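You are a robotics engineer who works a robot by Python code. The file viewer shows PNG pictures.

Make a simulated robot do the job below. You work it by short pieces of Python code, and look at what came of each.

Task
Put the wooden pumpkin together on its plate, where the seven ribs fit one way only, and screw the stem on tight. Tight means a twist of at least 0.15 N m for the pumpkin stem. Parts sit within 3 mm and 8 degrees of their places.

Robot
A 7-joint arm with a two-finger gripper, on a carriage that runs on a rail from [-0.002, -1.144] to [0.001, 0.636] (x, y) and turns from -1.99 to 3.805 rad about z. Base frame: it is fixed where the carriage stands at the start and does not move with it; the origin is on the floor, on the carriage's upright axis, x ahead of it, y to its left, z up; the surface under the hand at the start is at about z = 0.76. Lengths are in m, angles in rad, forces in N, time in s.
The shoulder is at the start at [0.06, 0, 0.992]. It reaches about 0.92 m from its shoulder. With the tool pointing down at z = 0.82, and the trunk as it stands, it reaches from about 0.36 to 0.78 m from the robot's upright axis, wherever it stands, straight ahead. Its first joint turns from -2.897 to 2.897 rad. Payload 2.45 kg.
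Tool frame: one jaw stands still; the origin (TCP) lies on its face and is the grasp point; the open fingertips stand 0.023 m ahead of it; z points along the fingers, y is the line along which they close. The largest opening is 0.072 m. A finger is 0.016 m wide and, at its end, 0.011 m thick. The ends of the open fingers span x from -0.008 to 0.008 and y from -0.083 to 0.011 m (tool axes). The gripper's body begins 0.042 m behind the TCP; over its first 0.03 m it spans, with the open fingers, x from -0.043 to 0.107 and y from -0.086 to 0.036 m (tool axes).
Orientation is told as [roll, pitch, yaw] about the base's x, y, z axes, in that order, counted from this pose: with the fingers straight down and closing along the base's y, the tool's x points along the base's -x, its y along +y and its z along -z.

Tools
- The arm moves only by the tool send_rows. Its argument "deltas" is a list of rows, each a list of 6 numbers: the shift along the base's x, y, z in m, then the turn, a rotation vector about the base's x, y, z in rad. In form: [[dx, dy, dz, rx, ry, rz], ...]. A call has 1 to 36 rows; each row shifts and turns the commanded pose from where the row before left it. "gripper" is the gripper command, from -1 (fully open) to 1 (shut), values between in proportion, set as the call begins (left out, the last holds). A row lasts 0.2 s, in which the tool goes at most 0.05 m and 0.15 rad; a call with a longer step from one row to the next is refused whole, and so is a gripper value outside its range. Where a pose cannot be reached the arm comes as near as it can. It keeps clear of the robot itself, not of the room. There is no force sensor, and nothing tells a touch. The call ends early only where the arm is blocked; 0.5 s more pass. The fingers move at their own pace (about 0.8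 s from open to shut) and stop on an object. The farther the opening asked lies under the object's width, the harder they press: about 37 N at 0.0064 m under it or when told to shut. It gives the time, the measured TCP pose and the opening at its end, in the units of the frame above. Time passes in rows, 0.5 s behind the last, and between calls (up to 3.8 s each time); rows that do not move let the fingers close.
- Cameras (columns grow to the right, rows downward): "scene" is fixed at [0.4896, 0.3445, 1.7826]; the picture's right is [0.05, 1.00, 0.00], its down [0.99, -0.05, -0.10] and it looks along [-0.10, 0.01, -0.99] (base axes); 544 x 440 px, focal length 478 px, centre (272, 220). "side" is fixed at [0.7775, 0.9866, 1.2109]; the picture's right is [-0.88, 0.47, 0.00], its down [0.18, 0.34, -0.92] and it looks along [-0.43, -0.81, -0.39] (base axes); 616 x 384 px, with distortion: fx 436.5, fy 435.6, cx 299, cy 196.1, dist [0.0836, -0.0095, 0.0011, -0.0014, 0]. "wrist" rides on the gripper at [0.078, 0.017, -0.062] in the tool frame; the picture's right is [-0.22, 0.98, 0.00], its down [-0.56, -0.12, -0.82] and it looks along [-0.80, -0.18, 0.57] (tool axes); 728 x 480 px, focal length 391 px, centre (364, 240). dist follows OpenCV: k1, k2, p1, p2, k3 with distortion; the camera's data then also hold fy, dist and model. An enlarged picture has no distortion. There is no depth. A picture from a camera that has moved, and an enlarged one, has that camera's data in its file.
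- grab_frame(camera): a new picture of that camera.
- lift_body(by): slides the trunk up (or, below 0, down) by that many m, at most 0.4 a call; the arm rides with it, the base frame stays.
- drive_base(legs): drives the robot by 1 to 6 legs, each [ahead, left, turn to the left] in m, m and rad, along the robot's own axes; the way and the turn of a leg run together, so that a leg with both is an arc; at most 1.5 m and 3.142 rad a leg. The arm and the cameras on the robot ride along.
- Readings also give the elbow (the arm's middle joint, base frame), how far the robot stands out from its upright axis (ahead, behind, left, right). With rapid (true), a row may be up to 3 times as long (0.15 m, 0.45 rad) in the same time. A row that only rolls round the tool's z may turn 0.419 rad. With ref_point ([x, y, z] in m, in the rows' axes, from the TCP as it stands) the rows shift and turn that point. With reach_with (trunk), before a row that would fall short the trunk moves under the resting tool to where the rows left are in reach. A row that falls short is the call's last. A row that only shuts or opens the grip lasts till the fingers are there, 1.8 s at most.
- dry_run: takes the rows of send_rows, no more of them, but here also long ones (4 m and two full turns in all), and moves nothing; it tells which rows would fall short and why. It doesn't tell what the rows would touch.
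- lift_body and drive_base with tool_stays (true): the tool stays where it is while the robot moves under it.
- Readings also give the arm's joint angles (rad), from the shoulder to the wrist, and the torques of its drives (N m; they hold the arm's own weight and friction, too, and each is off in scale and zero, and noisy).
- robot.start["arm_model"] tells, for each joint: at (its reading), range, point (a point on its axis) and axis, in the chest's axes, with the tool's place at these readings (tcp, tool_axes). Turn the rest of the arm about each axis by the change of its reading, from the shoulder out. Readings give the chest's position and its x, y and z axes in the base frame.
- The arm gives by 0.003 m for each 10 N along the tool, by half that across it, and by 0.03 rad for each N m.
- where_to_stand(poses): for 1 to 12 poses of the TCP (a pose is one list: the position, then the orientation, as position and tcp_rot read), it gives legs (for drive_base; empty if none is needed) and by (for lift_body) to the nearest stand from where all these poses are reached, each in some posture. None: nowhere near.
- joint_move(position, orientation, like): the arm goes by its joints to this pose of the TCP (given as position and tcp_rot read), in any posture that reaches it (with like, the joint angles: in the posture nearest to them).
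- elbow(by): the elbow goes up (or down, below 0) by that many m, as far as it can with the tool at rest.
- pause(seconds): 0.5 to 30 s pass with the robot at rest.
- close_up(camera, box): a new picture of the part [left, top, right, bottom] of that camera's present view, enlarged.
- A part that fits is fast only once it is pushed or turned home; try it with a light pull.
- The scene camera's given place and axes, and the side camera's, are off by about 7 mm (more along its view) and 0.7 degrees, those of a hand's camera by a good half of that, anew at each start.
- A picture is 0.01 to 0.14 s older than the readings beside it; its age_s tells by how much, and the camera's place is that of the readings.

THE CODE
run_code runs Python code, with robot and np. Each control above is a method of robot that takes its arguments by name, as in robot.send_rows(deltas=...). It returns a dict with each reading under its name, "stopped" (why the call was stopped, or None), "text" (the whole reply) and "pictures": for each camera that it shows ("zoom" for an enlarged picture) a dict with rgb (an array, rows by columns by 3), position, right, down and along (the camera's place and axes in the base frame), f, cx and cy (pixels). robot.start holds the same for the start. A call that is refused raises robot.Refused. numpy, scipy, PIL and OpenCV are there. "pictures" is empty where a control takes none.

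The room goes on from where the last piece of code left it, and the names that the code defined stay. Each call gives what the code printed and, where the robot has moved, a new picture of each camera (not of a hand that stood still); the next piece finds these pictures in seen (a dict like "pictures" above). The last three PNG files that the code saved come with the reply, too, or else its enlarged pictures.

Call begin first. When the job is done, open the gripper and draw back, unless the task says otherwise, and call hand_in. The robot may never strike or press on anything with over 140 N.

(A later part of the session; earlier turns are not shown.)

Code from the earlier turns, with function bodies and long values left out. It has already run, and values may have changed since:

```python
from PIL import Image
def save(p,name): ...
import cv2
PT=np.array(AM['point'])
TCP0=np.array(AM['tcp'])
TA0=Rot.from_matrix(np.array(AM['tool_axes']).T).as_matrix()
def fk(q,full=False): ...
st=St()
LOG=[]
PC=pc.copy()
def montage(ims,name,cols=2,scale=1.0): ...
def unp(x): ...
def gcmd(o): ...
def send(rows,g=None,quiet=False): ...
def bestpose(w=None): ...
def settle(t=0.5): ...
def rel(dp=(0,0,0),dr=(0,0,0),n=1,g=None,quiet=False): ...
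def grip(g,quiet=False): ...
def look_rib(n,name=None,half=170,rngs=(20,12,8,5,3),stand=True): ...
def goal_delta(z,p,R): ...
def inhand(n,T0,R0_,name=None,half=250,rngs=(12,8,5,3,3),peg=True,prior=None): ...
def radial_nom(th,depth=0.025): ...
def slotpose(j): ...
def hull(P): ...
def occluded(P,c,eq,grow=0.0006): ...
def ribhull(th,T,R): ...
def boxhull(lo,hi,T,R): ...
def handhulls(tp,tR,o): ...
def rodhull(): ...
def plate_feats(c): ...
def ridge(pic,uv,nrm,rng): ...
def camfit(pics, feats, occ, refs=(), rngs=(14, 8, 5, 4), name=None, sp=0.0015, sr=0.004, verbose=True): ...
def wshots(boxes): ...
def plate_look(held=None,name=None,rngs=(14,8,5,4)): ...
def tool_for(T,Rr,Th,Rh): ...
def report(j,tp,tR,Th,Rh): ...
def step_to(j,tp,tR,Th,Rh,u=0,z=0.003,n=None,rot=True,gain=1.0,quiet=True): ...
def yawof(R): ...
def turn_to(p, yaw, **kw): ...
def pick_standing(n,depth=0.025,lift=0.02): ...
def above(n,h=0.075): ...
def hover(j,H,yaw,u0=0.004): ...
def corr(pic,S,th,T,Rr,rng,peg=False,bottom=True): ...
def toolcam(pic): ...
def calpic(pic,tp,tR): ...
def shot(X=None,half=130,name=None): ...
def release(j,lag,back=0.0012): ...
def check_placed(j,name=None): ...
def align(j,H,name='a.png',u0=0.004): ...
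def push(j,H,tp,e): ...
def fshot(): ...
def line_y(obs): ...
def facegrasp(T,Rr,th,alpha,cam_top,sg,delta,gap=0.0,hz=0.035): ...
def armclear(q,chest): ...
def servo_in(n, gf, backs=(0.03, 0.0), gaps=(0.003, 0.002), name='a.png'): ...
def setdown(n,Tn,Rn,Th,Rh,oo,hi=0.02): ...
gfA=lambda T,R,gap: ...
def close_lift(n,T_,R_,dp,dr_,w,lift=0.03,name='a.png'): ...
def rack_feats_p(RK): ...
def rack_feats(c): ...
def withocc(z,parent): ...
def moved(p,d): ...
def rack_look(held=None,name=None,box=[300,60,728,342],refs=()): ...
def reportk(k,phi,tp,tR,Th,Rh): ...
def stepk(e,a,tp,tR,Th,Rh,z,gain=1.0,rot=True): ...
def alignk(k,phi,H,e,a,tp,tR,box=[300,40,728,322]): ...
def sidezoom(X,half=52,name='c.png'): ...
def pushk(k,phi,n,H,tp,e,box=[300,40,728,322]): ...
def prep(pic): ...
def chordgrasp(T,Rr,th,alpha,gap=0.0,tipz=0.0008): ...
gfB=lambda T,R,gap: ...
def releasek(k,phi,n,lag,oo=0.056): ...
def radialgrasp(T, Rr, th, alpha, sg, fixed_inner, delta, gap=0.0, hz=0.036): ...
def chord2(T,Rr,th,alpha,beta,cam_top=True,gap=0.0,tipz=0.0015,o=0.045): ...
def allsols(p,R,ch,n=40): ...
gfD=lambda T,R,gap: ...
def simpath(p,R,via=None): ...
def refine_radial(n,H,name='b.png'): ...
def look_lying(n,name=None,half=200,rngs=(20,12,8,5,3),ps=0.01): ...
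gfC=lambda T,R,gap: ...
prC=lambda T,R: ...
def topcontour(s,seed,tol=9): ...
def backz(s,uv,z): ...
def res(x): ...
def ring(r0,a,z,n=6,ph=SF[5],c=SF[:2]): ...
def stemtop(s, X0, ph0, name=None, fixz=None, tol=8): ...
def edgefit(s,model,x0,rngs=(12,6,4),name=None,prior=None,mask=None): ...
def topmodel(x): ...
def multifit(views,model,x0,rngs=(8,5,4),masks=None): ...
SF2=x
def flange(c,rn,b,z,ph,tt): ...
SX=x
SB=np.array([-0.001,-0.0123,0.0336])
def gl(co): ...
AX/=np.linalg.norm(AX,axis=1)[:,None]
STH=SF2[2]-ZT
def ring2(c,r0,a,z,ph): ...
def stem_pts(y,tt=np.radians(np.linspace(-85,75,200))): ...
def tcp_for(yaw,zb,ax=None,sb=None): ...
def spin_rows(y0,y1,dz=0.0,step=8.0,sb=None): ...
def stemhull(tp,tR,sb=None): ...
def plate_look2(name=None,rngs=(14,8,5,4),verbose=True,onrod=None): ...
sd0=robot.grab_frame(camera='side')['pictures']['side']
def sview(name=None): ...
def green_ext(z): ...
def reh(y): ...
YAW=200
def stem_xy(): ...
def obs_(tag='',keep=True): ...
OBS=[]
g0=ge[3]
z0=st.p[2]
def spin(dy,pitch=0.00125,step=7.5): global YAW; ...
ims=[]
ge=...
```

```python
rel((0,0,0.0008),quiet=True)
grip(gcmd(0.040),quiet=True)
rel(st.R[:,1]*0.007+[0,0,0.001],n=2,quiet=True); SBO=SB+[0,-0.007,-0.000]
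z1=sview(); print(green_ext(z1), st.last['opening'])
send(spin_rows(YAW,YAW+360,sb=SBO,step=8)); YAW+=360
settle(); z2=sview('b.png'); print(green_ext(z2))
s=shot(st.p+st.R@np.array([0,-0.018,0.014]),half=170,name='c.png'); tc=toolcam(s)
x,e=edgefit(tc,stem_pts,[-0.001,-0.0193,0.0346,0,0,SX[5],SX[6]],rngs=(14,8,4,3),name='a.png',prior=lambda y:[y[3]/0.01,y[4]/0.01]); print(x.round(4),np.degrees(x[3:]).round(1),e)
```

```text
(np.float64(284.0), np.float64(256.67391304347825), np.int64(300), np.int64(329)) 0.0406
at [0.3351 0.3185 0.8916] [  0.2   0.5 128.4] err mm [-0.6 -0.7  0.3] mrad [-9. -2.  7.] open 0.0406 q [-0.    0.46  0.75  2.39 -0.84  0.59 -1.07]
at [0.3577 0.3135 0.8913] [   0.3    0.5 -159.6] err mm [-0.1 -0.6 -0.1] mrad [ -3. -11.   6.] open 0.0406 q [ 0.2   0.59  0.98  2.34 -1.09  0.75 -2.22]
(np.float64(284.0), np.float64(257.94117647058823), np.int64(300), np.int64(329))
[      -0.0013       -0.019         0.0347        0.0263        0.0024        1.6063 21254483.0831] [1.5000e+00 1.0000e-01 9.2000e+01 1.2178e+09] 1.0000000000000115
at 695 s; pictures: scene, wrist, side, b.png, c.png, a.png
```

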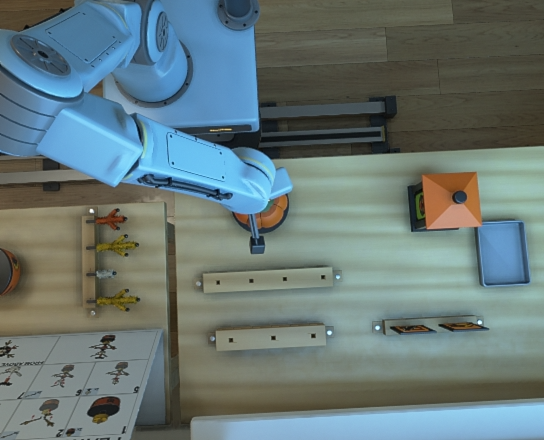

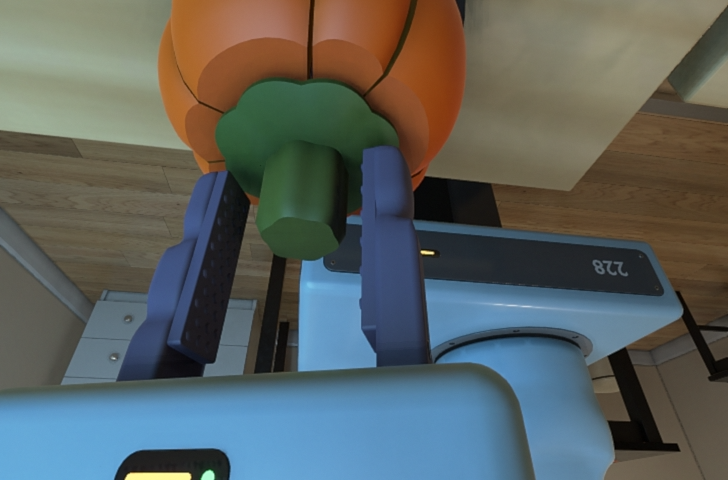

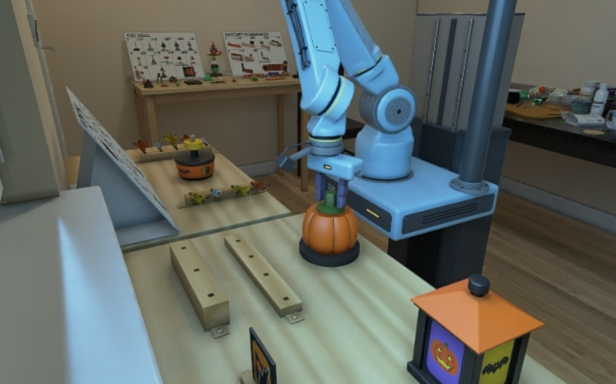

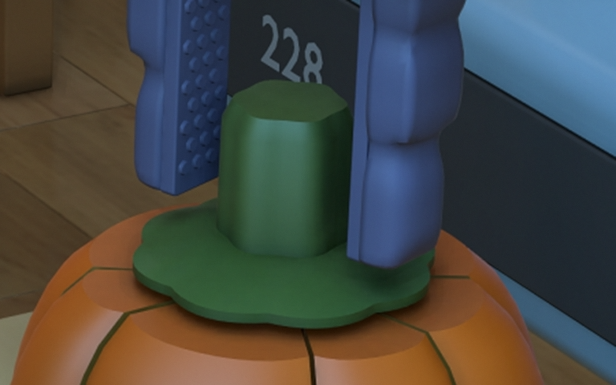

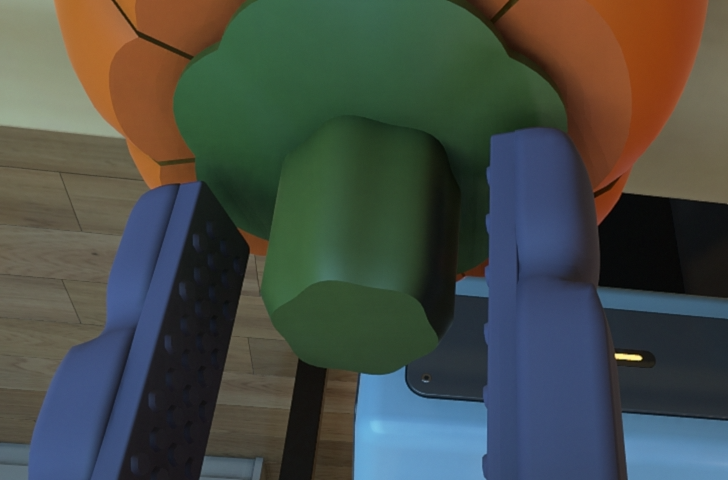

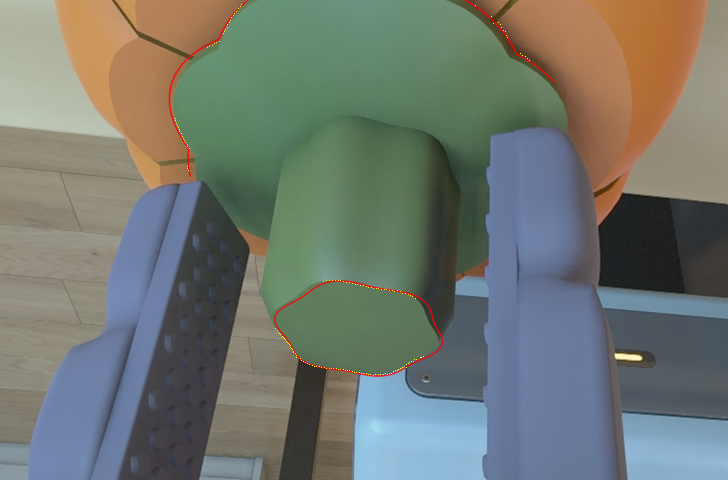

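```python
print('q7 axis in tool',TA0.T@(PT[6]-TCP0),TA0.T@AX[6])
def tq(n=8):
    T_=[]
    for i_ in range(n): T_.append(settle()['joint torques'])
    return np.mean(T_,0),np.std(T_,0)
rel(-st.R[:,1]*0.0062+[0,0,-0.001],n=3,quiet=True)
TQ0,sd_=tq(10); print('free',TQ0.round(3),sd_.round(3))
grip(gcmd(0.029),quiet=True); grip(1.0,quiet=True); rel(-st.R[:,1]*0.0006,quiet=True)
e_,ge=obs_(); TQ1,sd_=tq(10); print('gripped',TQ1.round(3))
TL=[]
for i_ in range(60):
    r=spin(-2.0,step=2); TL.append((YAW,r['joint torques'][6],r['opening'],r['joint angles'][6]))
    if r['joint torques'][6]-TQ0[6]>0.13 or r['joint torques'][6]-TQ0[6]<-0.16:
        m_,_=tq(4); print(YAW,r['joint torques'][6],m_.round(2))
        if abs(m_[6]-TQ0[6])>0.1: break
print([(a,b) for a,b,c,d in TL]); e_,ge=obs_(); save(OBS[-1][6],'a.png')
```

```text
q7 axis in tool [-0.      0.     -0.1116] [0. 0. 1.]
free [ -0.089 -15.089   4.263  -3.636  -0.026  -0.271   0.084] [0.109 0.187 0.213 0.292 0.019 0.023 0.045]
 200 vis [ 0.6 -0.1  1.5] meas [0.8 0.9 1. ] cmd [-0.5  0.1  0.8] yawerr 0.0 green [284.  256.4 300.  329. ] tq [  0.26 -15.68   4.13  -3.41  -0.03  -0.27   0.07] o 0.0253
gripped [  0.049 -14.994   4.149  -3.634  -0.09   -0.232   0.057]
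148.0 0.25 [  0.97 -15.14   2.63  -5.15  -0.4   -0.38   0.11]
[(198.0, 0.04), (196.0, 0.14), (194.0, 0.04), (192.0, 0.13), (190.0, 0.17), (188.0, 0.16), (186.0, 0.1), (184.0, 0.06), (182.0, 0.1), (180.0, 0.05), (178.0, 0.12), (176.0, 0.12), (174.0, 0.1), (172.0, 0.17), (170.0, 0.16), (168.0, 0.09), (166.0, 0.2), (164.0, 0.07), (162.0, 0.15), (160.0, 0.11), (158.0, 0.13), (156.0, 0.11), (154.0, 0.13), (152.0, 0.09), (150.0, 0.07), (148.0, 0.25), (146.0, 0.09), (144.0, 0.08), (142.0, 0.1), (140.0, 0.2), (138.0, 0.09), (136.0, 0.11), (134.0, 0.06), (132.0, 0.08), (130.0, 0.14), (128.0, 0.1), (126.0, 0.05), (124.0, 0.05), (122.0, 0.06), (120.0, 0.17), (118.0, 0.11), (116.0, 0.09), (114.0, 0.17), (112.0, 0.07), (110.0, 0.08), (108.0, 0.09), (106.0, 0.07), (104.0, 0.07), (102.0, 0.12), (100.0, 0.1), (98.0, 0.14), (96.0, 0.11), (94.0, 0.05), (92.0, 0.1), (90.0, 0.08), (88.0, 0.11), (86.0, 0.08), (84.0, 0.14), (82.0, 0.08), (80.0, 0.05)]
 80.0 vis [-0.3 -0.6  0.5] meas [-1.1 -0.3  1. ] cmd [-0.5  0.1  0.4] yawerr 0.3 green [285.  258.7 304.  331. ] tq [  0.3  -15.68   1.82  -5.92  -0.34  -0.77   0.07] o 0.0253
at 740 s; pictures: scene, wrist, side, a.png
```

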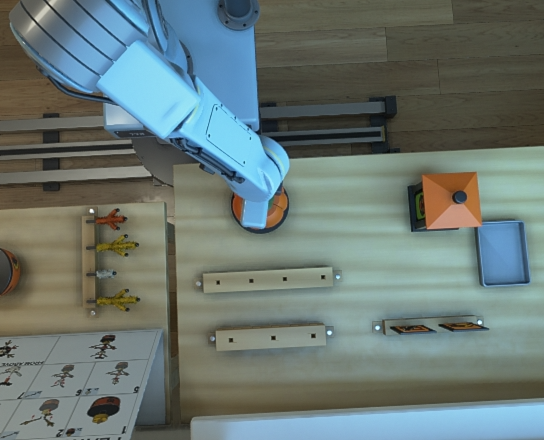

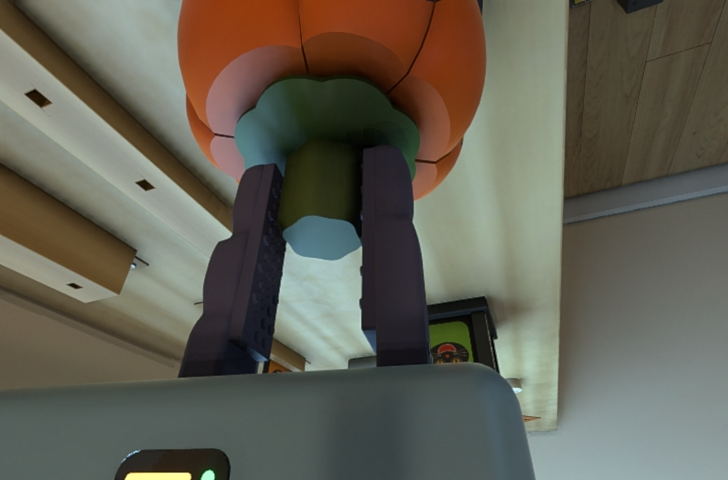

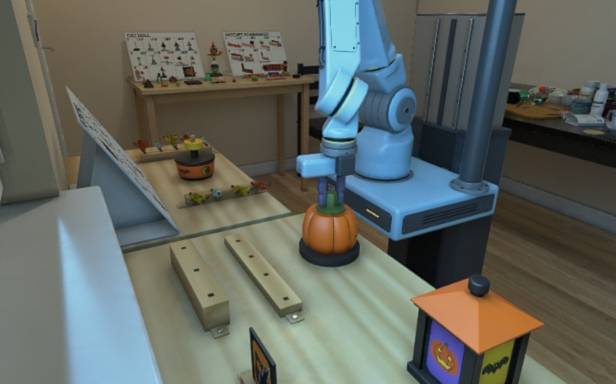

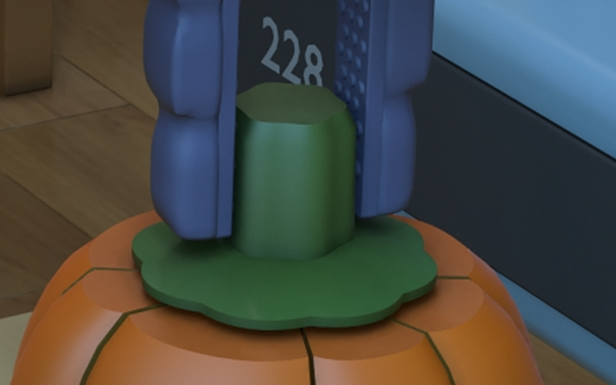

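```python
rel((-0.0007,-0.0001,0),quiet=True); print(tq(4)[0].round(2))
def creep(n,dy=2.0,thr=0.11):
    for i_ in range(n):
        if YAW<=-158: print('end of stroke'); break
        r=spin(-dy,step=dy); TL.append((YAW,r['joint torques'][6],r['opening'],r['joint angles'][6]))
        if r['joint torques'][6]-TQ0[6]>thr+0.02 or r['joint torques'][6]-TQ0[6]<-0.16:
            m_,_=tq(4); print(YAW,r['joint torques'][6],m_.round(2))
            if abs(m_[6]-TQ0[6])>thr: break
n0=len(TL); creep(90)
print([(a,b) for a,b,c,d in TL[n0:]]); e_,ge=obs_(); save(OBS[-1][6],'a.png')
```

```text
[  0.01 -15.6    1.8   -5.74  -0.38  -0.71   0.11]
[(78.0, 0.17), (76.0, 0.08), (74.0, 0.1), (72.0, 0.09), (70.0, 0.08), (68.0, 0.06), (66.0, 0.07), (64.0, 0.13), (62.0, 0.04), (60.0, 0.1), (58.0, 0.16), (56.0, 0.15), (54.0, 0.06), (52.0, 0.12), (50.0, 0.05), (48.0, 0.06), (46.0, 0.05), (44.0, 0.14), (42.0, 0.11), (40.0, 0.13), (38.0, 0.12), (36.0, 0.09), (34.0, 0.11), (32.0, 0.11), (30.0, -0.01), (28.0, 0.11), (26.0, 0.12), (24.0, 0.15), (22.0, 0.09), (20.0, -0.02), (18.0, 0.12), (16.0, 0.05), (14.0, 0.1), (12.0, 0.1), (10.0, 0.17), (8.0, 0.12), (6.0, 0.05), (4.0, 0.12), (2.0, 0.16), (0.0, 0.11), (-2.0, 0.09), (-4.0, 0.06), (-6.0, 0.11), (-8.0, 0.1), (-10.0, 0.08), (-12.0, 0.14), (-14.0, 0.08), (-16.0, 0.02), (-18.0, 0.11), (-20.0, 0.15), (-22.0, 0.13), (-24.0, 0.13), (-26.0, 0.09), (-28.0, 0.14), (-30.0, 0.09), (-32.0, 0.12), (-34.0, 0.14), (-36.0, 0.14), (-38.0, 0.09), (-40.0, 0.11), (-42.0, 0.09), (-44.0, 0.08), (-46.0, 0.08), (-48.0, 0.1), (-50.0, 0.08), (-52.0, 0.04), (-54.0, 0.04), (-56.0, 0.08), (-58.0, 0.04), (-60.0, 0.05), (-62.0, 0.04), (-64.0, 0.09), (-66.0, 0.1), (-68.0, 0.12), (-70.0, 0.09), (-72.0, 0.09), (-74.0, 0.08), (-76.0, 0.14), (-78.0, 0.14), (-80.0, 0.06), (-82.0, 0.07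), (-84.0, 0.12), (-86.0, 0.12), (-88.0, 0.05), (-90.0, 0.13), (-92.0, 0.07), (-94.0, 0.11), (-96.0, 0.05), (-98.0, 0.14), (-100.0, 0.09)]
 -100.0 vis [-0.1  0.4  0.1] meas [ 0.4  0.2 -0.3] cmd [-1.2 -0.  -0.3] yawerr 0.4 green [279.5 260.3 305.  332. ] tq [ -0.31 -16.73  -0.13  -2.3   -0.03   0.82   0.07] o 0.0253
at 786 s; pictures: scene, wrist, side, a.png
```

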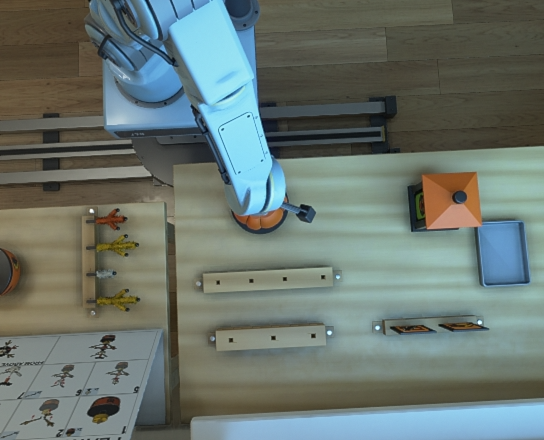

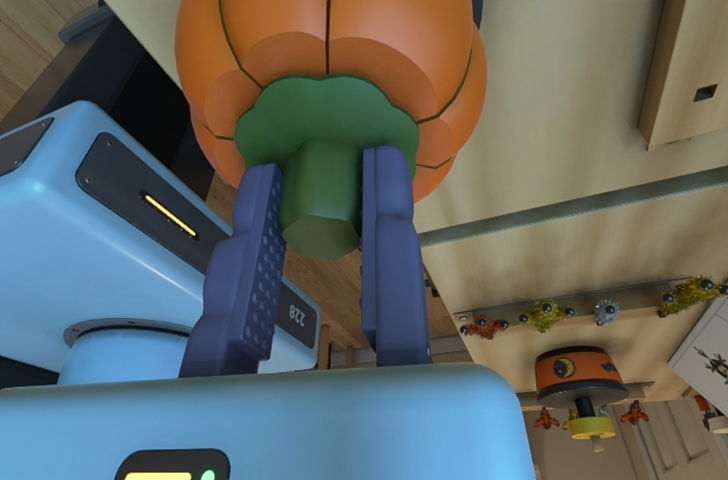

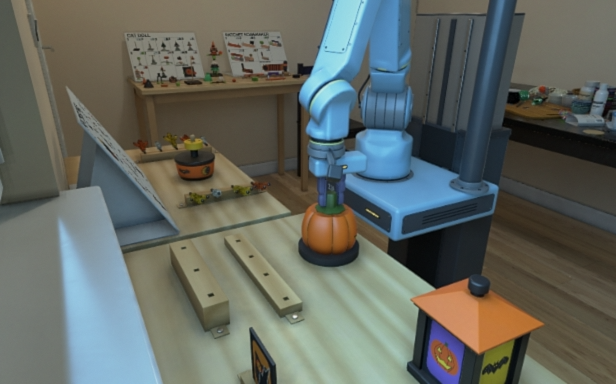

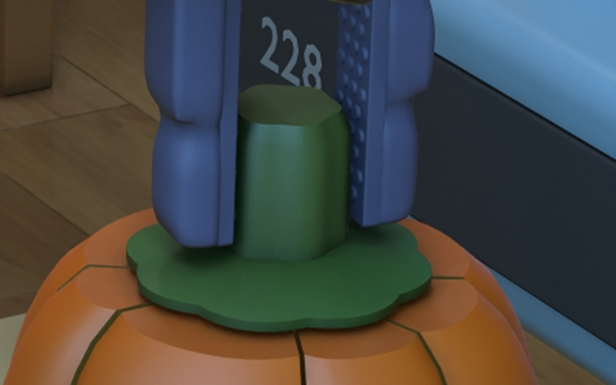

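```python
import glob,os
fs=sorted(glob.glob('*.png'),key=os.path.getmtime); print(len(fs),fs[-25:])
for L_ in LOG[-95::6]:
    print(round(yawof(L_[1])),((L_[2]+L_[3]@SB-np.r_[PC[:2],0.856])*1e3).round(1),(L_[3][:2,2]*1e3).round(0),np.round(L_[5],2))
z=sidezoom([PC[0],PC[1],0.815],half=60,name='c.png')
a_=np.asarray(OBS[-2][6]['rgb']).astype(int); b_=np.asarray(OBS[-1][6]['rgb']).astype(int)
Image.fromarray(np.clip(128+2*(b_-a_),0,255).astype(np.uint8)).save('a.png')
```

```text
6 ['s0.png', 's1.png', 's2.png', 'b.png', 'c.png', 'a.png']
86 [-0.6 -0.5  1.5] [-5. -8.] [ -0.63 -15.74   2.27  -6.07  -0.23  -0.75   0.08]
76 [-1.5 -0.8  2.1] [-3. -3.] [ -0.65 -16.12   1.96  -5.75  -0.18  -0.75   0.08]
64 [-1.4 -0.6  1.5] [-1. -6.] [  0.61 -15.79   0.47  -4.67  -0.27  -0.29   0.13]
52 [-0.9 -0.3  1.5] [-1. -7.] [  0.43 -16.39   0.85  -4.65  -0.18  -0.22   0.12]
40 [-1.1 -0.4  1.3] [-3. -4.] [  0.23 -16.37   1.07  -5.12  -0.27  -0.35   0.13]
28 [-1.  -0.3  1.6] [-4. -2.] [  1.06 -16.73  -0.19  -5.26  -0.48   0.02   0.11]
16 [-1.3  1.6  1.1] [-9. -1.] [  1.5  -17.39  -0.32  -3.55  -0.38   0.19   0.05]
4 [-0.6  1.1  0.6] [-10.   2.] [  1.08 -16.72  -0.52  -3.93  -0.29   0.17   0.12]
-8 [-0.1  1.4  1.5] [-11.   2.] [  0.86 -16.92  -0.12  -4.45  -0.25   0.02   0.1 ]
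-20 [-0.6  2.1  0.6] [-5.  5.] [  0.86 -17.21  -0.71  -3.39  -0.17   0.39   0.15]
-32 [-0.   1.8  1. ] [-6.  6.] [  0.44 -17.03  -0.28  -3.54  -0.17   0.4    0.12]
-44 [-0.1  2.1  0.8] [-4.  8.] [  1.13 -17.37  -1.12  -2.61  -0.32   0.41   0.08]
-56 [0.5 0.7 1. ] [-1.  7.] [  1.01 -16.8   -0.25  -2.3   -0.08   0.44   0.08]
-68 [1.2 0.8 0.7] [1. 8.] [ -0.13 -17.08   0.06  -2.47   0.05   0.45   0.12]
-80 [0.7 1.1 0.4] [1. 7.] [ -0.28 -16.51  -0.09  -3.38   0.01   0.54   0.06]
-92 [1.1 0.6 0.6] [4. 8.] [ -0.34 -17.29  -0.42  -2.84  -0.01   0.46   0.07]
at 786 s; pictures: c.png, a.png
```

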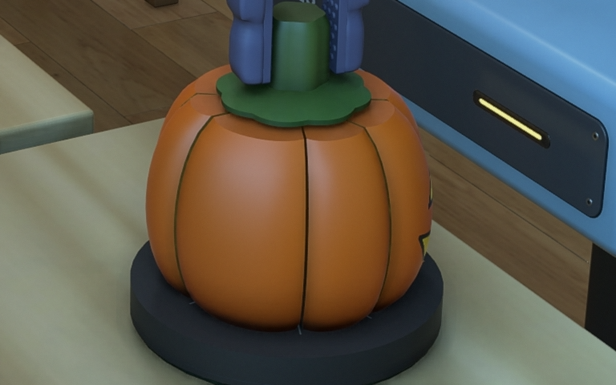

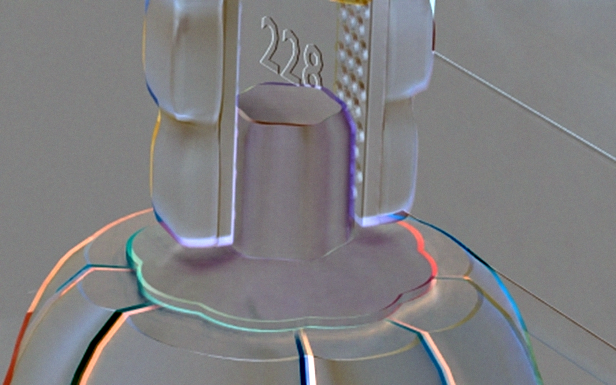

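```python
def wrench(q,dt,at=None):
    p,R_,pts,axs=fk(q,True); C_=np.array(st.last['chest axes']).T; X=p+R_@(SB if at is None else at)
    J=np.r_[C_@np.cross(axs,X-pts).T,C_@axs.T]
    w=1/np.array([0.5,0.5,0.35,0.4,0.08,0.1,0.04]); sc=np.array([10,10,10,.3,.3,.5])
    A=np.r_[J.T*w[:,None],np.diag(1/sc)]; return np.linalg.lstsq(A,np.r_[dt*w,np.zeros(6)],rcond=None)[0]
Tg,_=tq(8); qg=st.last['joint angles']; zA=sview(); fA=robot.grab_frame(camera='side')['pictures']['side']; bA=sidezoom([PC[0],PC[1],0.815],half=60,name=None)
grip(gcmd(0.040),quiet=True)
rel(st.R[:,1]*0.007+[0,0,0.001],n=2,quiet=True)
Tf,_=tq(8); print(Tg.round(2),Tf.round(2)); print('wrench on stem',wrench(qg,Tg-Tf).round(2))
zB=sview('b.png'); print(green_ext(zA),green_ext(zB)); bB=sidezoom([PC[0],PC[1],0.815],half=60,name=None)
Image.fromarray(np.clip(128+2*(bB['rgb'].astype(int)-bA['rgb'].astype(int)),0,255).astype(np.uint8)).save('a.png')
fB=robot.grab_frame(camera='side')['pictures']['side']
cr=lambda f_:cv2.resize(np.asarray(f_['rgb']).astype(np.uint8)[185:280,270:390],None,fx=6,fy=6,interpolation=cv2.INTER_CUBIC).astype(int)
Image.fromarray(np.clip(128+3*(cr(fB)-cr(sd0)),0,255).astype(np.uint8)).save('c.png')
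```

```text
[ -0.65 -16.97   0.08  -2.4   -0.     0.79   0.04] [ -0.17 -16.29  -0.41  -3.96  -0.    -0.03   0.07]
wrench on stem [-4.19 -1.33  3.22  0.02 -0.    0.01]
(np.float64(279.0), np.float64(260.6576923076923), np.int64(304), np.int64(333)) (np.float64(279.0), np.float64(260.8076923076923), np.int64(304), np.int64(333))
at 795 s; pictures: scene, wrist, side, b.png, a.png, c.png
```

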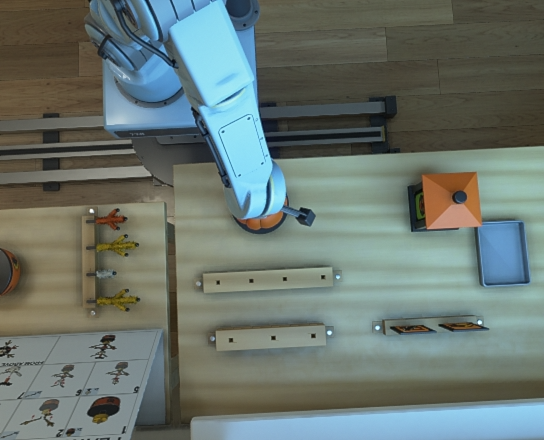

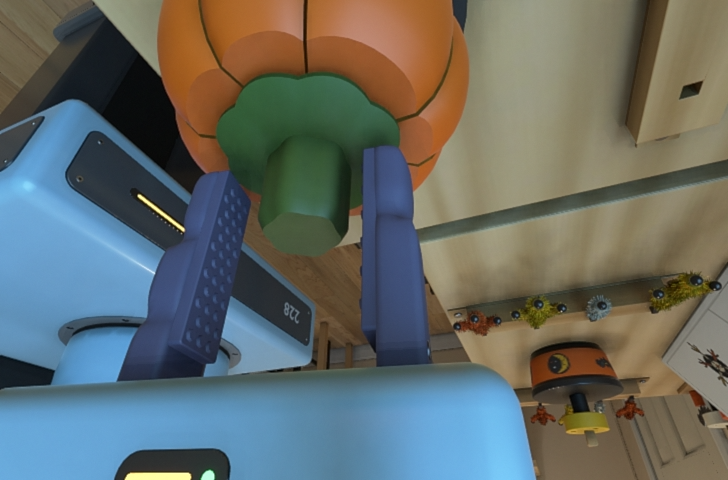

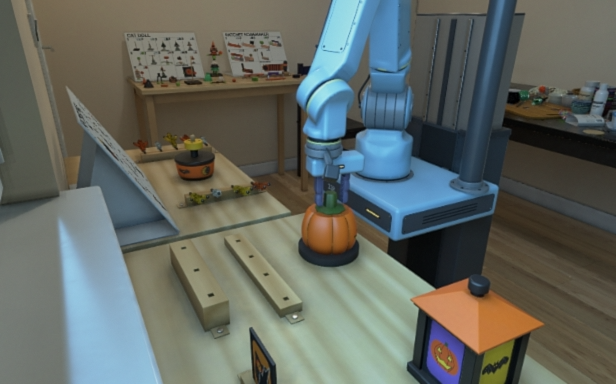

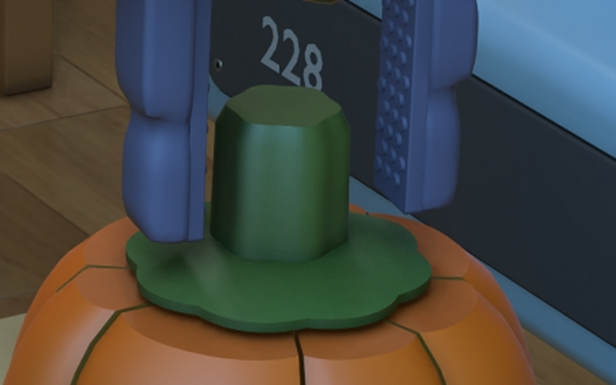

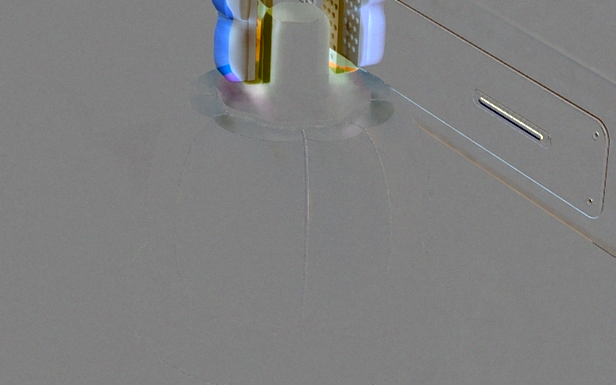

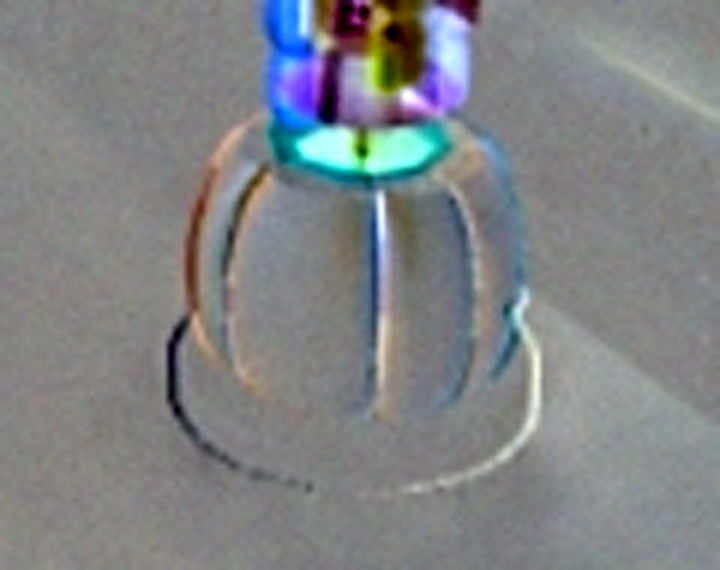

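```python
send(spin_rows(YAW,YAW+240,sb=SBO,step=8)); YAW+=240
def stem_in_tool(x0,name=None):
    settle(); s=shot(st.p+st.R@np.array([0,x0[1],0.014]),half=170,name=None); tc=toolcam(s)
    x,e=edgefit(tc,lambda y:[ring2(y[:2],SF2[3],SF2[4],y[2],y[3])],x0,rngs=(14,8,4,3),name=name,prior=lambda y:[(y[2]-x0[2])/0.0002]); return x,e
tp,tR=plate_look2(verbose=True,onrod=0.856); b_=tR.T@(np.r_[PC[:2],0.856]-tp); print('stem bottom in tool by ribs',b_.round(4))
x,e=stem_in_tool([b_[0],b_[1],b_[2]-STH,np.pi/2],'a.png'); print(x.round(4),np.degrees(x[3]).round(1),e)
```

```text
at [0.3387 0.3165 0.8923] [  0.2   0.5 140.4] err mm [0.6 0.3 1.9] mrad [-8. -5.  8.] open 0.0399 q [ 0.04  0.48  0.79  2.39 -0.88  0.61 -1.26]
cam n [ 3  0 67] med 0.42 inl 1.00 dx [-0.3  0.4 -0.3  0.7 -0.   0.2] sd [0.2 0.3 0.3 3.2 3.2 3.7]
stem bottom in tool by ribs [-0.0001 -0.0197  0.0358]
[-0.     -0.0196  0.0012  1.4953] 85.7 0.2390137485942965
at 802 s; pictures: scene, wrist, side, a.png
```

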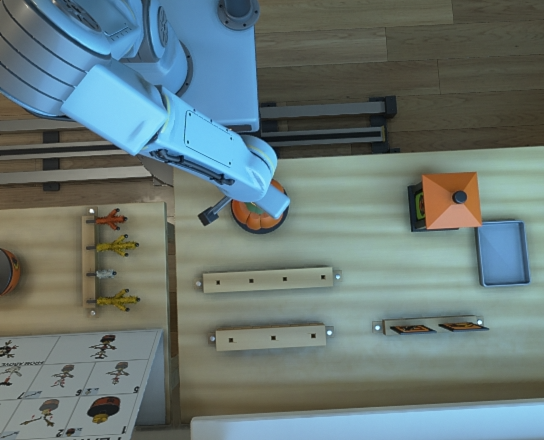

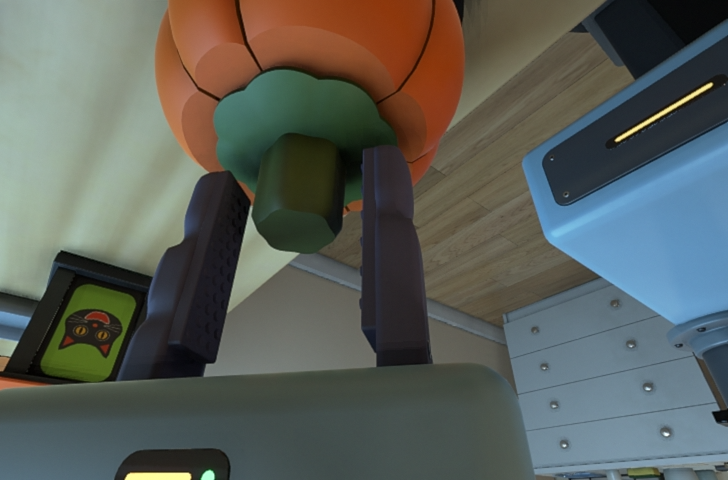

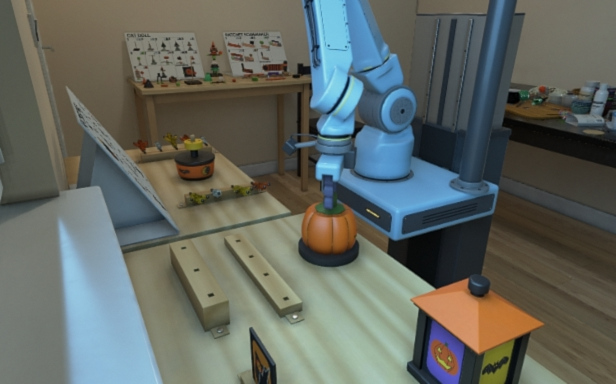

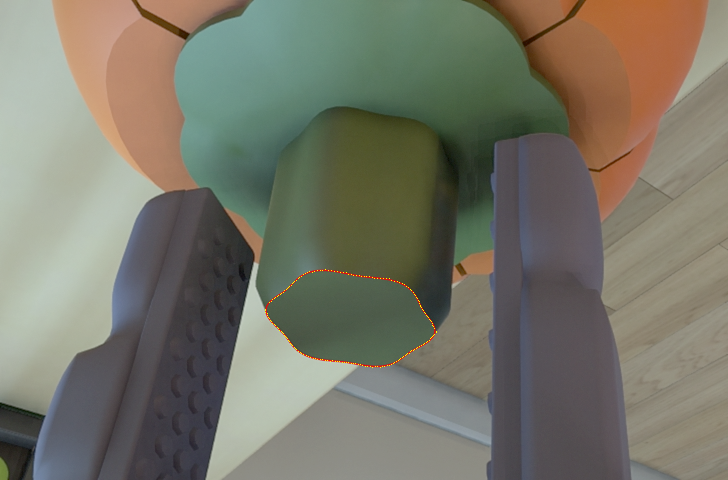

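```python
SBn=np.array([x[0],x[1],0.035])
send(spin_rows(YAW,YAW+4.3,sb=SBn,step=3),quiet=True); YAW+=4.3
SB=np.array([0.0,-0.0123,0.0336])
rel(st.R@np.array([x[0],x[1]+0.0128+0.003,0.0015]),n=2,quiet=True)
x,e=stem_in_tool([0,-0.0158,-0.0005,np.pi/2],'a.png'); print(x.round(4),np.degrees(x[3]).round(1),e)
rel(st.R@np.array([x[0],x[1]+0.0128,0.0]),n=2,quiet=True)
TQ0,sd_=tq(16); print('free',TQ0.round(3),sd_.round(3))
grip(gcmd(0.029),quiet=True); grip(1.0,quiet=True); rel(-st.R[:,1]*0.0004,quiet=True)
TQ1,sd_=tq(8); print('gripped',TQ1.round(3),wrench(st.last['joint angles'],TQ1-TQ0).round(2))
x,e=stem_in_tool([0,-0.0123,-0.0005,np.pi/2],'b.png'); print(x.round(4),np.degrees(x[3]).round(1),e)
for i_ in range(2):
    rel((0,0,-0.002),n=2,quiet=True); TQ2,sd_=tq(8); print('pressed',TQ2.round(3),wrench(st.last['joint angles'],TQ2-TQ0).round(2))
e_,ge=obs_(); save(OBS[-1][6],'c.png')
```

```text
[ 0.0001 -0.0159 -0.0007  1.5702] 90.0 0.2403063374562673
free [ -0.074 -14.921   3.211  -3.803  -0.078  -0.277   0.082] [0.15  0.203 0.171 0.123 0.032 0.023 0.029]
gripped [  0.205 -14.971   3.379  -3.709  -0.062  -0.249   0.1  ] [-0.26 -0.23  0.45  0.03 -0.03 -0.02]
[ 0.0003 -0.0124 -0.0007  1.5694] 89.9 0.2430032725690559
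pressed [ -0.312 -13.279   2.615  -3.084  -0.112  -0.322   0.115] [ 0.41  0.63 -6.24 -0.04 -0.07 -0.03]
pressed [ -0.234 -11.516   2.268  -2.15   -0.084  -0.413   0.088] [  0.33   1.02 -12.12   0.04  -0.06  -0.01]
 144.3 vis [-0.1 -0.   0.5] meas [-0.2 -0.1  0.9] cmd [-0.2 -0.5 -4.8] yawerr 0.3 green [279.  261.3 304.  333. ] tq [ -0.35 -11.54   2.28  -2.22  -0.03  -0.43   0.17] o 0.0252
at 830 s; pictures: scene, wrist, side, a.png, b.png, c.png
```

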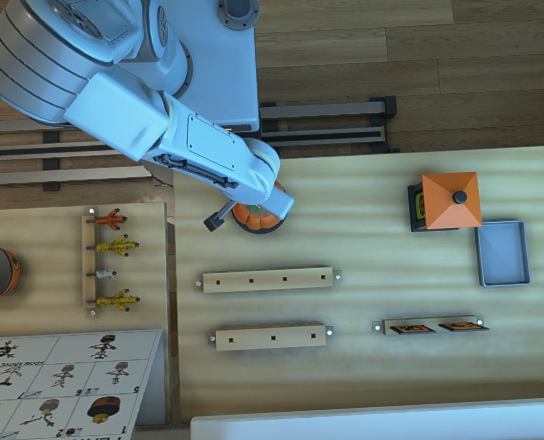

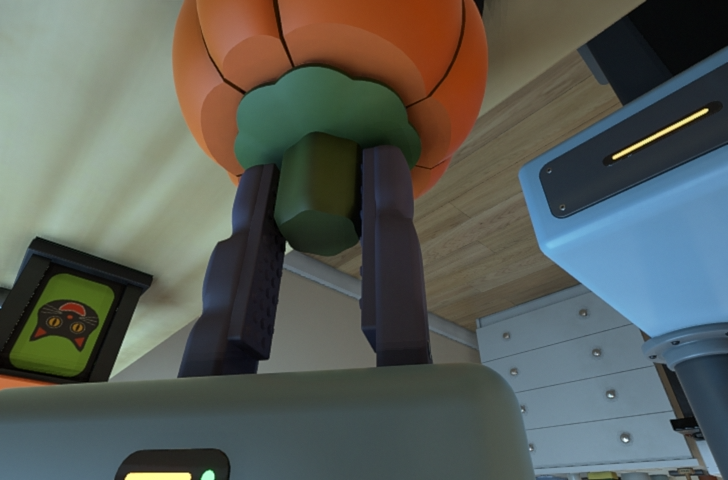

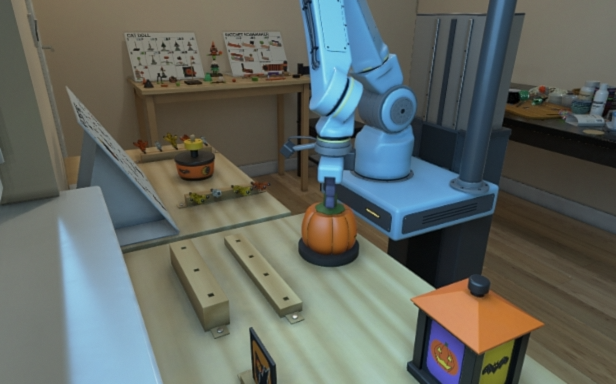

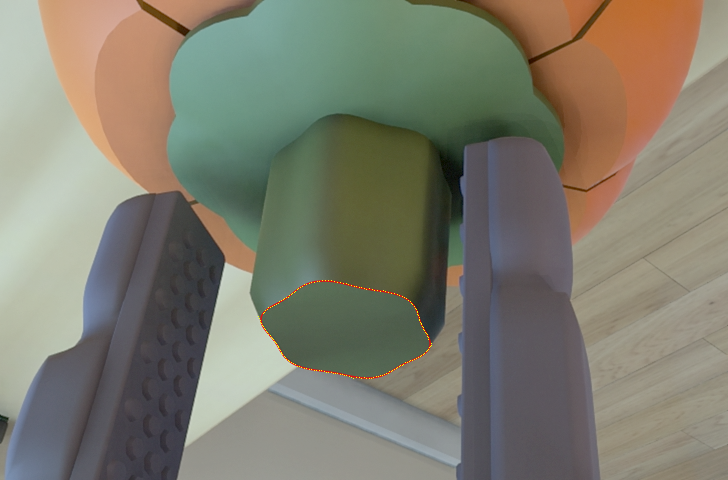

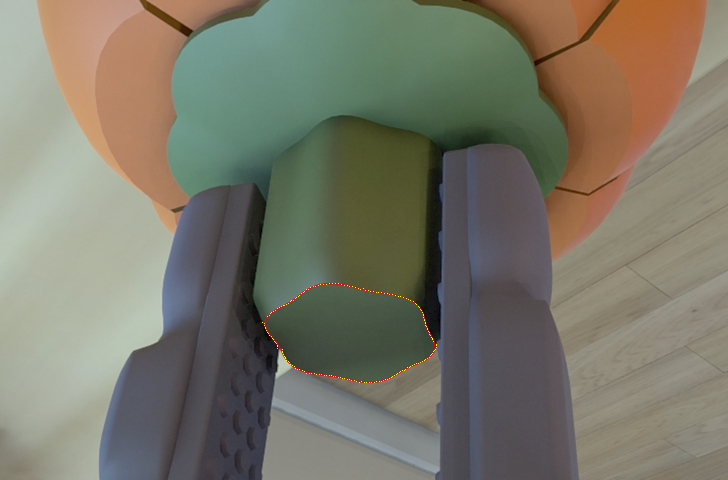

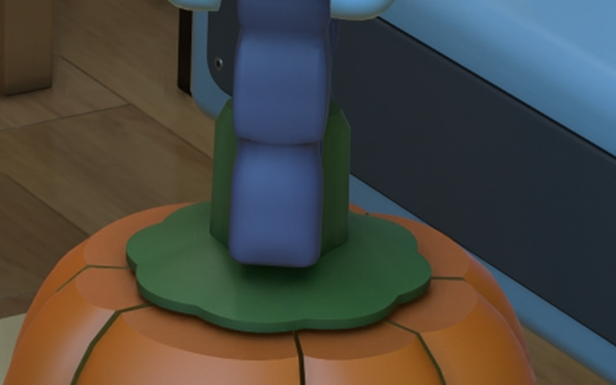

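```python
def gapx(z):
    im=np.asarray(z['rgb']).astype(float)[360:380,:,0].mean(0); out=[]
    for a,b in[(230,340),(440,475)]:
        k=a+np.argmin(cv2.GaussianBlur(im[None],(0,0),1.5)[0,a:b]); w=np.clip(im[k-6:k+7].max()-im[k-6:k+7],0,None)**2; out.append(round(float((w*np.arange(k-6,k+7)).sum()/w.sum()),1))
    return out
G0=gapx(OBS[-1][6]); print(G0)
def creep(n,dy=2.0,thr=0.10):
    for i_ in range(n):
        if YAW<=-150: print('end of stroke'); break
        r=spin(-dy,step=dy); gx=gapx(sview()); TL.append((round(YAW,1),r['joint torques'][6],r['opening'],gx[0]))
        if abs(gx[0]-G0[0])>5: print('pumpkin moved',gx); break
        if r['joint torques'][6]-TQ0[6]>thr+0.02 or r['joint torques'][6]-TQ0[6]<-0.16:
            m_,_=tq(4); print(YAW,r['joint torques'][6],m_.round(2))
            if abs(m_[6]-TQ0[6])>thr: break
n0=len(TL); creep(45)
print(TL[n0:]); e_,ge=obs_(); save(OBS[-1][6],'a.png')
x,e=stem_in_tool([0,-0.0123,-0.0007,np.pi/2],'b.png'); print(x.round(4),np.degrees(x[3]).round(1),e)
```

```text
[301.5, 437.7]
[(142.3, 0.05, 0.0252, 301.5), (140.3, 0.07, 0.0252, 301.4), (138.3, 0.09, 0.0252, 301.4), (136.3, 0.09, 0.0252, 301.4), (134.3, 0.15, 0.0252, 301.4), (132.3, 0.09, 0.0252, 301.4), (130.3, 0.15, 0.0252, 301.4), (128.3, 0.09, 0.0252, 301.4), (126.3, 0.14, 0.0252, 301.4), (124.3, 0.12, 0.0252, 301.4), (122.3, 0.11, 0.0252, 301.4), (120.3, 0.09, 0.0252, 301.4), (118.3, 0.11, 0.0252, 301.4), (116.3, 0.14, 0.0252, 301.4), (114.3, 0.07, 0.0252, 301.4), (112.3, 0.12, 0.0252, 301.4), (110.3, 0.05, 0.0252, 301.4), (108.3, 0.14, 0.0252, 301.4), (106.3, 0.16, 0.0252, 301.4), (104.3, 0.11, 0.0252, 301.4), (102.3, 0.14, 0.0252, 301.4), (100.3, 0.07, 0.0252, 301.4), (98.3, 0.14, 0.0252, 301.4), (96.3, 0.07, 0.0252, 301.4), (94.3, 0.15, 0.0252, 301.4),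 (92.3, 0.11, 0.0252, 301.4), (90.3, 0.08, 0.0252, 301.4), (88.3, 0.13, 0.0252, 301.4), (86.3, 0.07, 0.0252, 301.4), (84.3, 0.15, 0.0252, 301.4), (82.3, 0.16, 0.0252, 301.3), (80.3, 0.12, 0.0252, 301.3), (78.3, 0.17, 0.0252, 301.3), (76.3, 0.08, 0.0252, 301.3), (74.3, 0.08, 0.0252, 301.3), (72.3, 0.12, 0.0252, 301.3), (70.3, 0.07, 0.0252, 301.3), (68.3, 0.18, 0.0252, 301.3), (66.3, 0.13, 0.0252, 301.3), (64.3, 0.13, 0.0252, 301.3), (62.3, 0.13, 0.0252, 301.2), (60.3, 0.12, 0.0252, 301.2), (58.3, 0.05, 0.0252, 301.2), (56.3, 0.08, 0.0252, 301.2), (54.3, 0.08, 0.0252, 301.2)]
 54.30000000000001 vis [-0.1 -0.1  0.1] meas [-0.1  0.   0.7] cmd [-0.2 -0.5 -5.1] yawerr 0.5 green [279.  262.5 304.  334. ] tq [  0.12 -13.29   0.91  -3.41  -0.22  -0.31   0.1 ] o 0.0252
[ 0.0005 -0.0123 -0.0011  1.5973] 91.5 0.23998672579134417
at 851 s; pictures: scene, wrist, side, a.png, b.png
```

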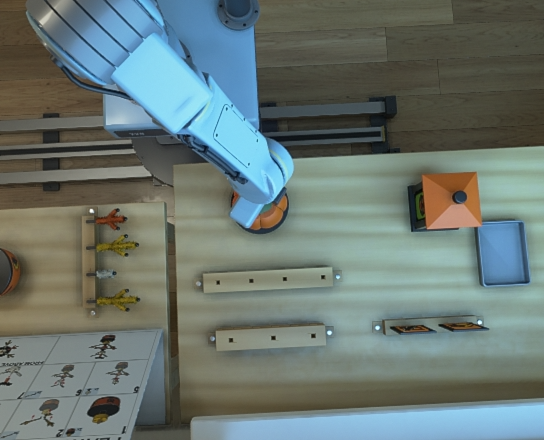

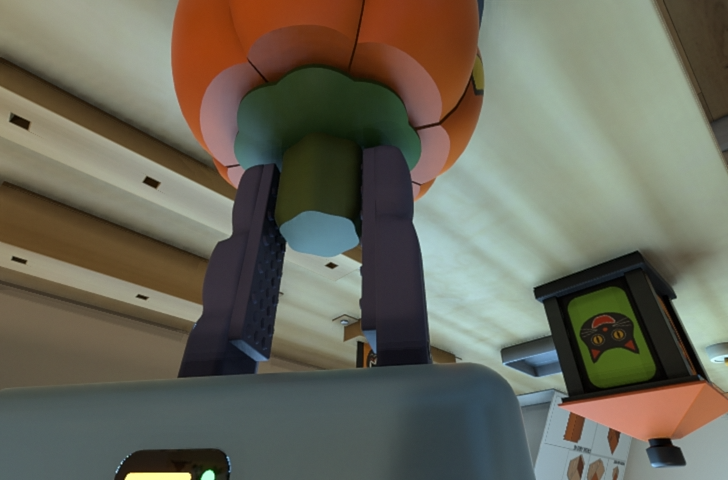

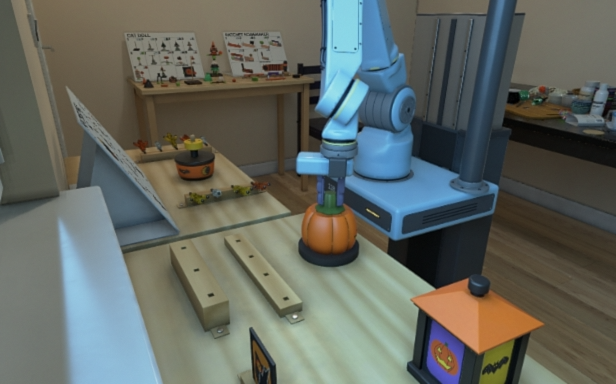

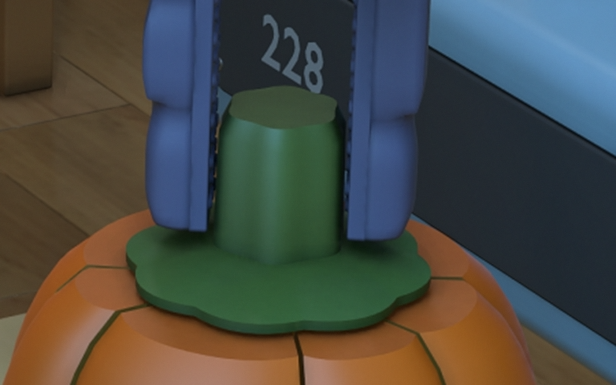

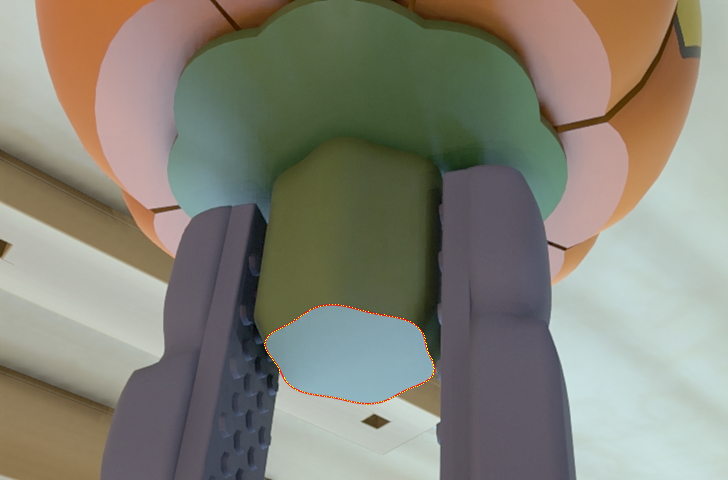

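```python
rel((0,0,-0.001),quiet=True)
n0=len(TL); creep(45)
print([(a,b,d) for a,b,c,d in TL[n0:]]); e_,ge=obs_(); save(OBS[-1][6],'a.png')
x,e=stem_in_tool([0,-0.0123,-0.0011,np.pi/2],'b.png'); print(x.round(4),np.degrees(x[3]).round(1),e)
```

```text
[(52.3, 0.13, 301.1), (50.3, 0.09, 301.1), (48.3, 0.12, 301.1), (46.3, 0.14, 301.1), (44.3, 0.08, 301.1), (42.3, 0.01, 301.1), (40.3, 0.05, 301.1), (38.3, 0.05, 301.1), (36.3, 0.13, 301.0), (34.3, 0.12, 301.0), (32.3, 0.16, 301.0), (30.3, 0.18, 301.0), (28.3, 0.08, 301.0), (26.3, 0.11, 301.0), (24.3, 0.11, 301.0), (22.3, 0.12, 300.9), (20.3, 0.08, 301.0), (18.3, 0.07, 301.0), (16.3, 0.14, 300.9), (14.3, 0.19, 300.9), (12.3, 0.1, 300.9), (10.3, 0.1, 300.9), (8.3, 0.08, 300.9), (6.3, 0.11, 300.9), (4.3, 0.11, 300.9), (2.3, 0.12, 300.9), (0.3, 0.13, 300.8), (-1.7, 0.13, 300.9), (-3.7, 0.2, 300.9), (-5.7, 0.15, 300.9), (-7.7, 0.11, 300.8), (-9.7, 0.07, 300.9), (-11.7, 0.09, 300.8), (-13.7, 0.14, 300.9), (-15.7, 0.11, 300.8), (-17.7, 0.17, 300.8), (-19.7, 0.12, 300.8), (-21.7, 0.08, 300.8), (-23.7, 0.13, 300.8), (-25.7, 0.1, 300.8), (-27.7, 0.12, 300.8), (-29.7, 0.04, 300.8), (-31.7, 0.1, 300.8), (-33.7, 0.09, 300.8), (-35.7, 0.12, 300.8)]
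 -35.69999999999999 vis [ 0.3 -0.4 -0.8] meas [ 1.2 -0.1 -1.2] cmd [-0.2 -0.5 -6.4] yawerr 0.4 green [278.5 263.9 303.  335. ] tq [  0.29 -13.9   -0.11  -2.17  -0.08  -0.07   0.15] o 0.0252
[-0.0001 -0.0124 -0.0007  1.5947] 91.4 0.2473662330685773
at 874 s; pictures: scene, wrist, side, a.png, b.png
```

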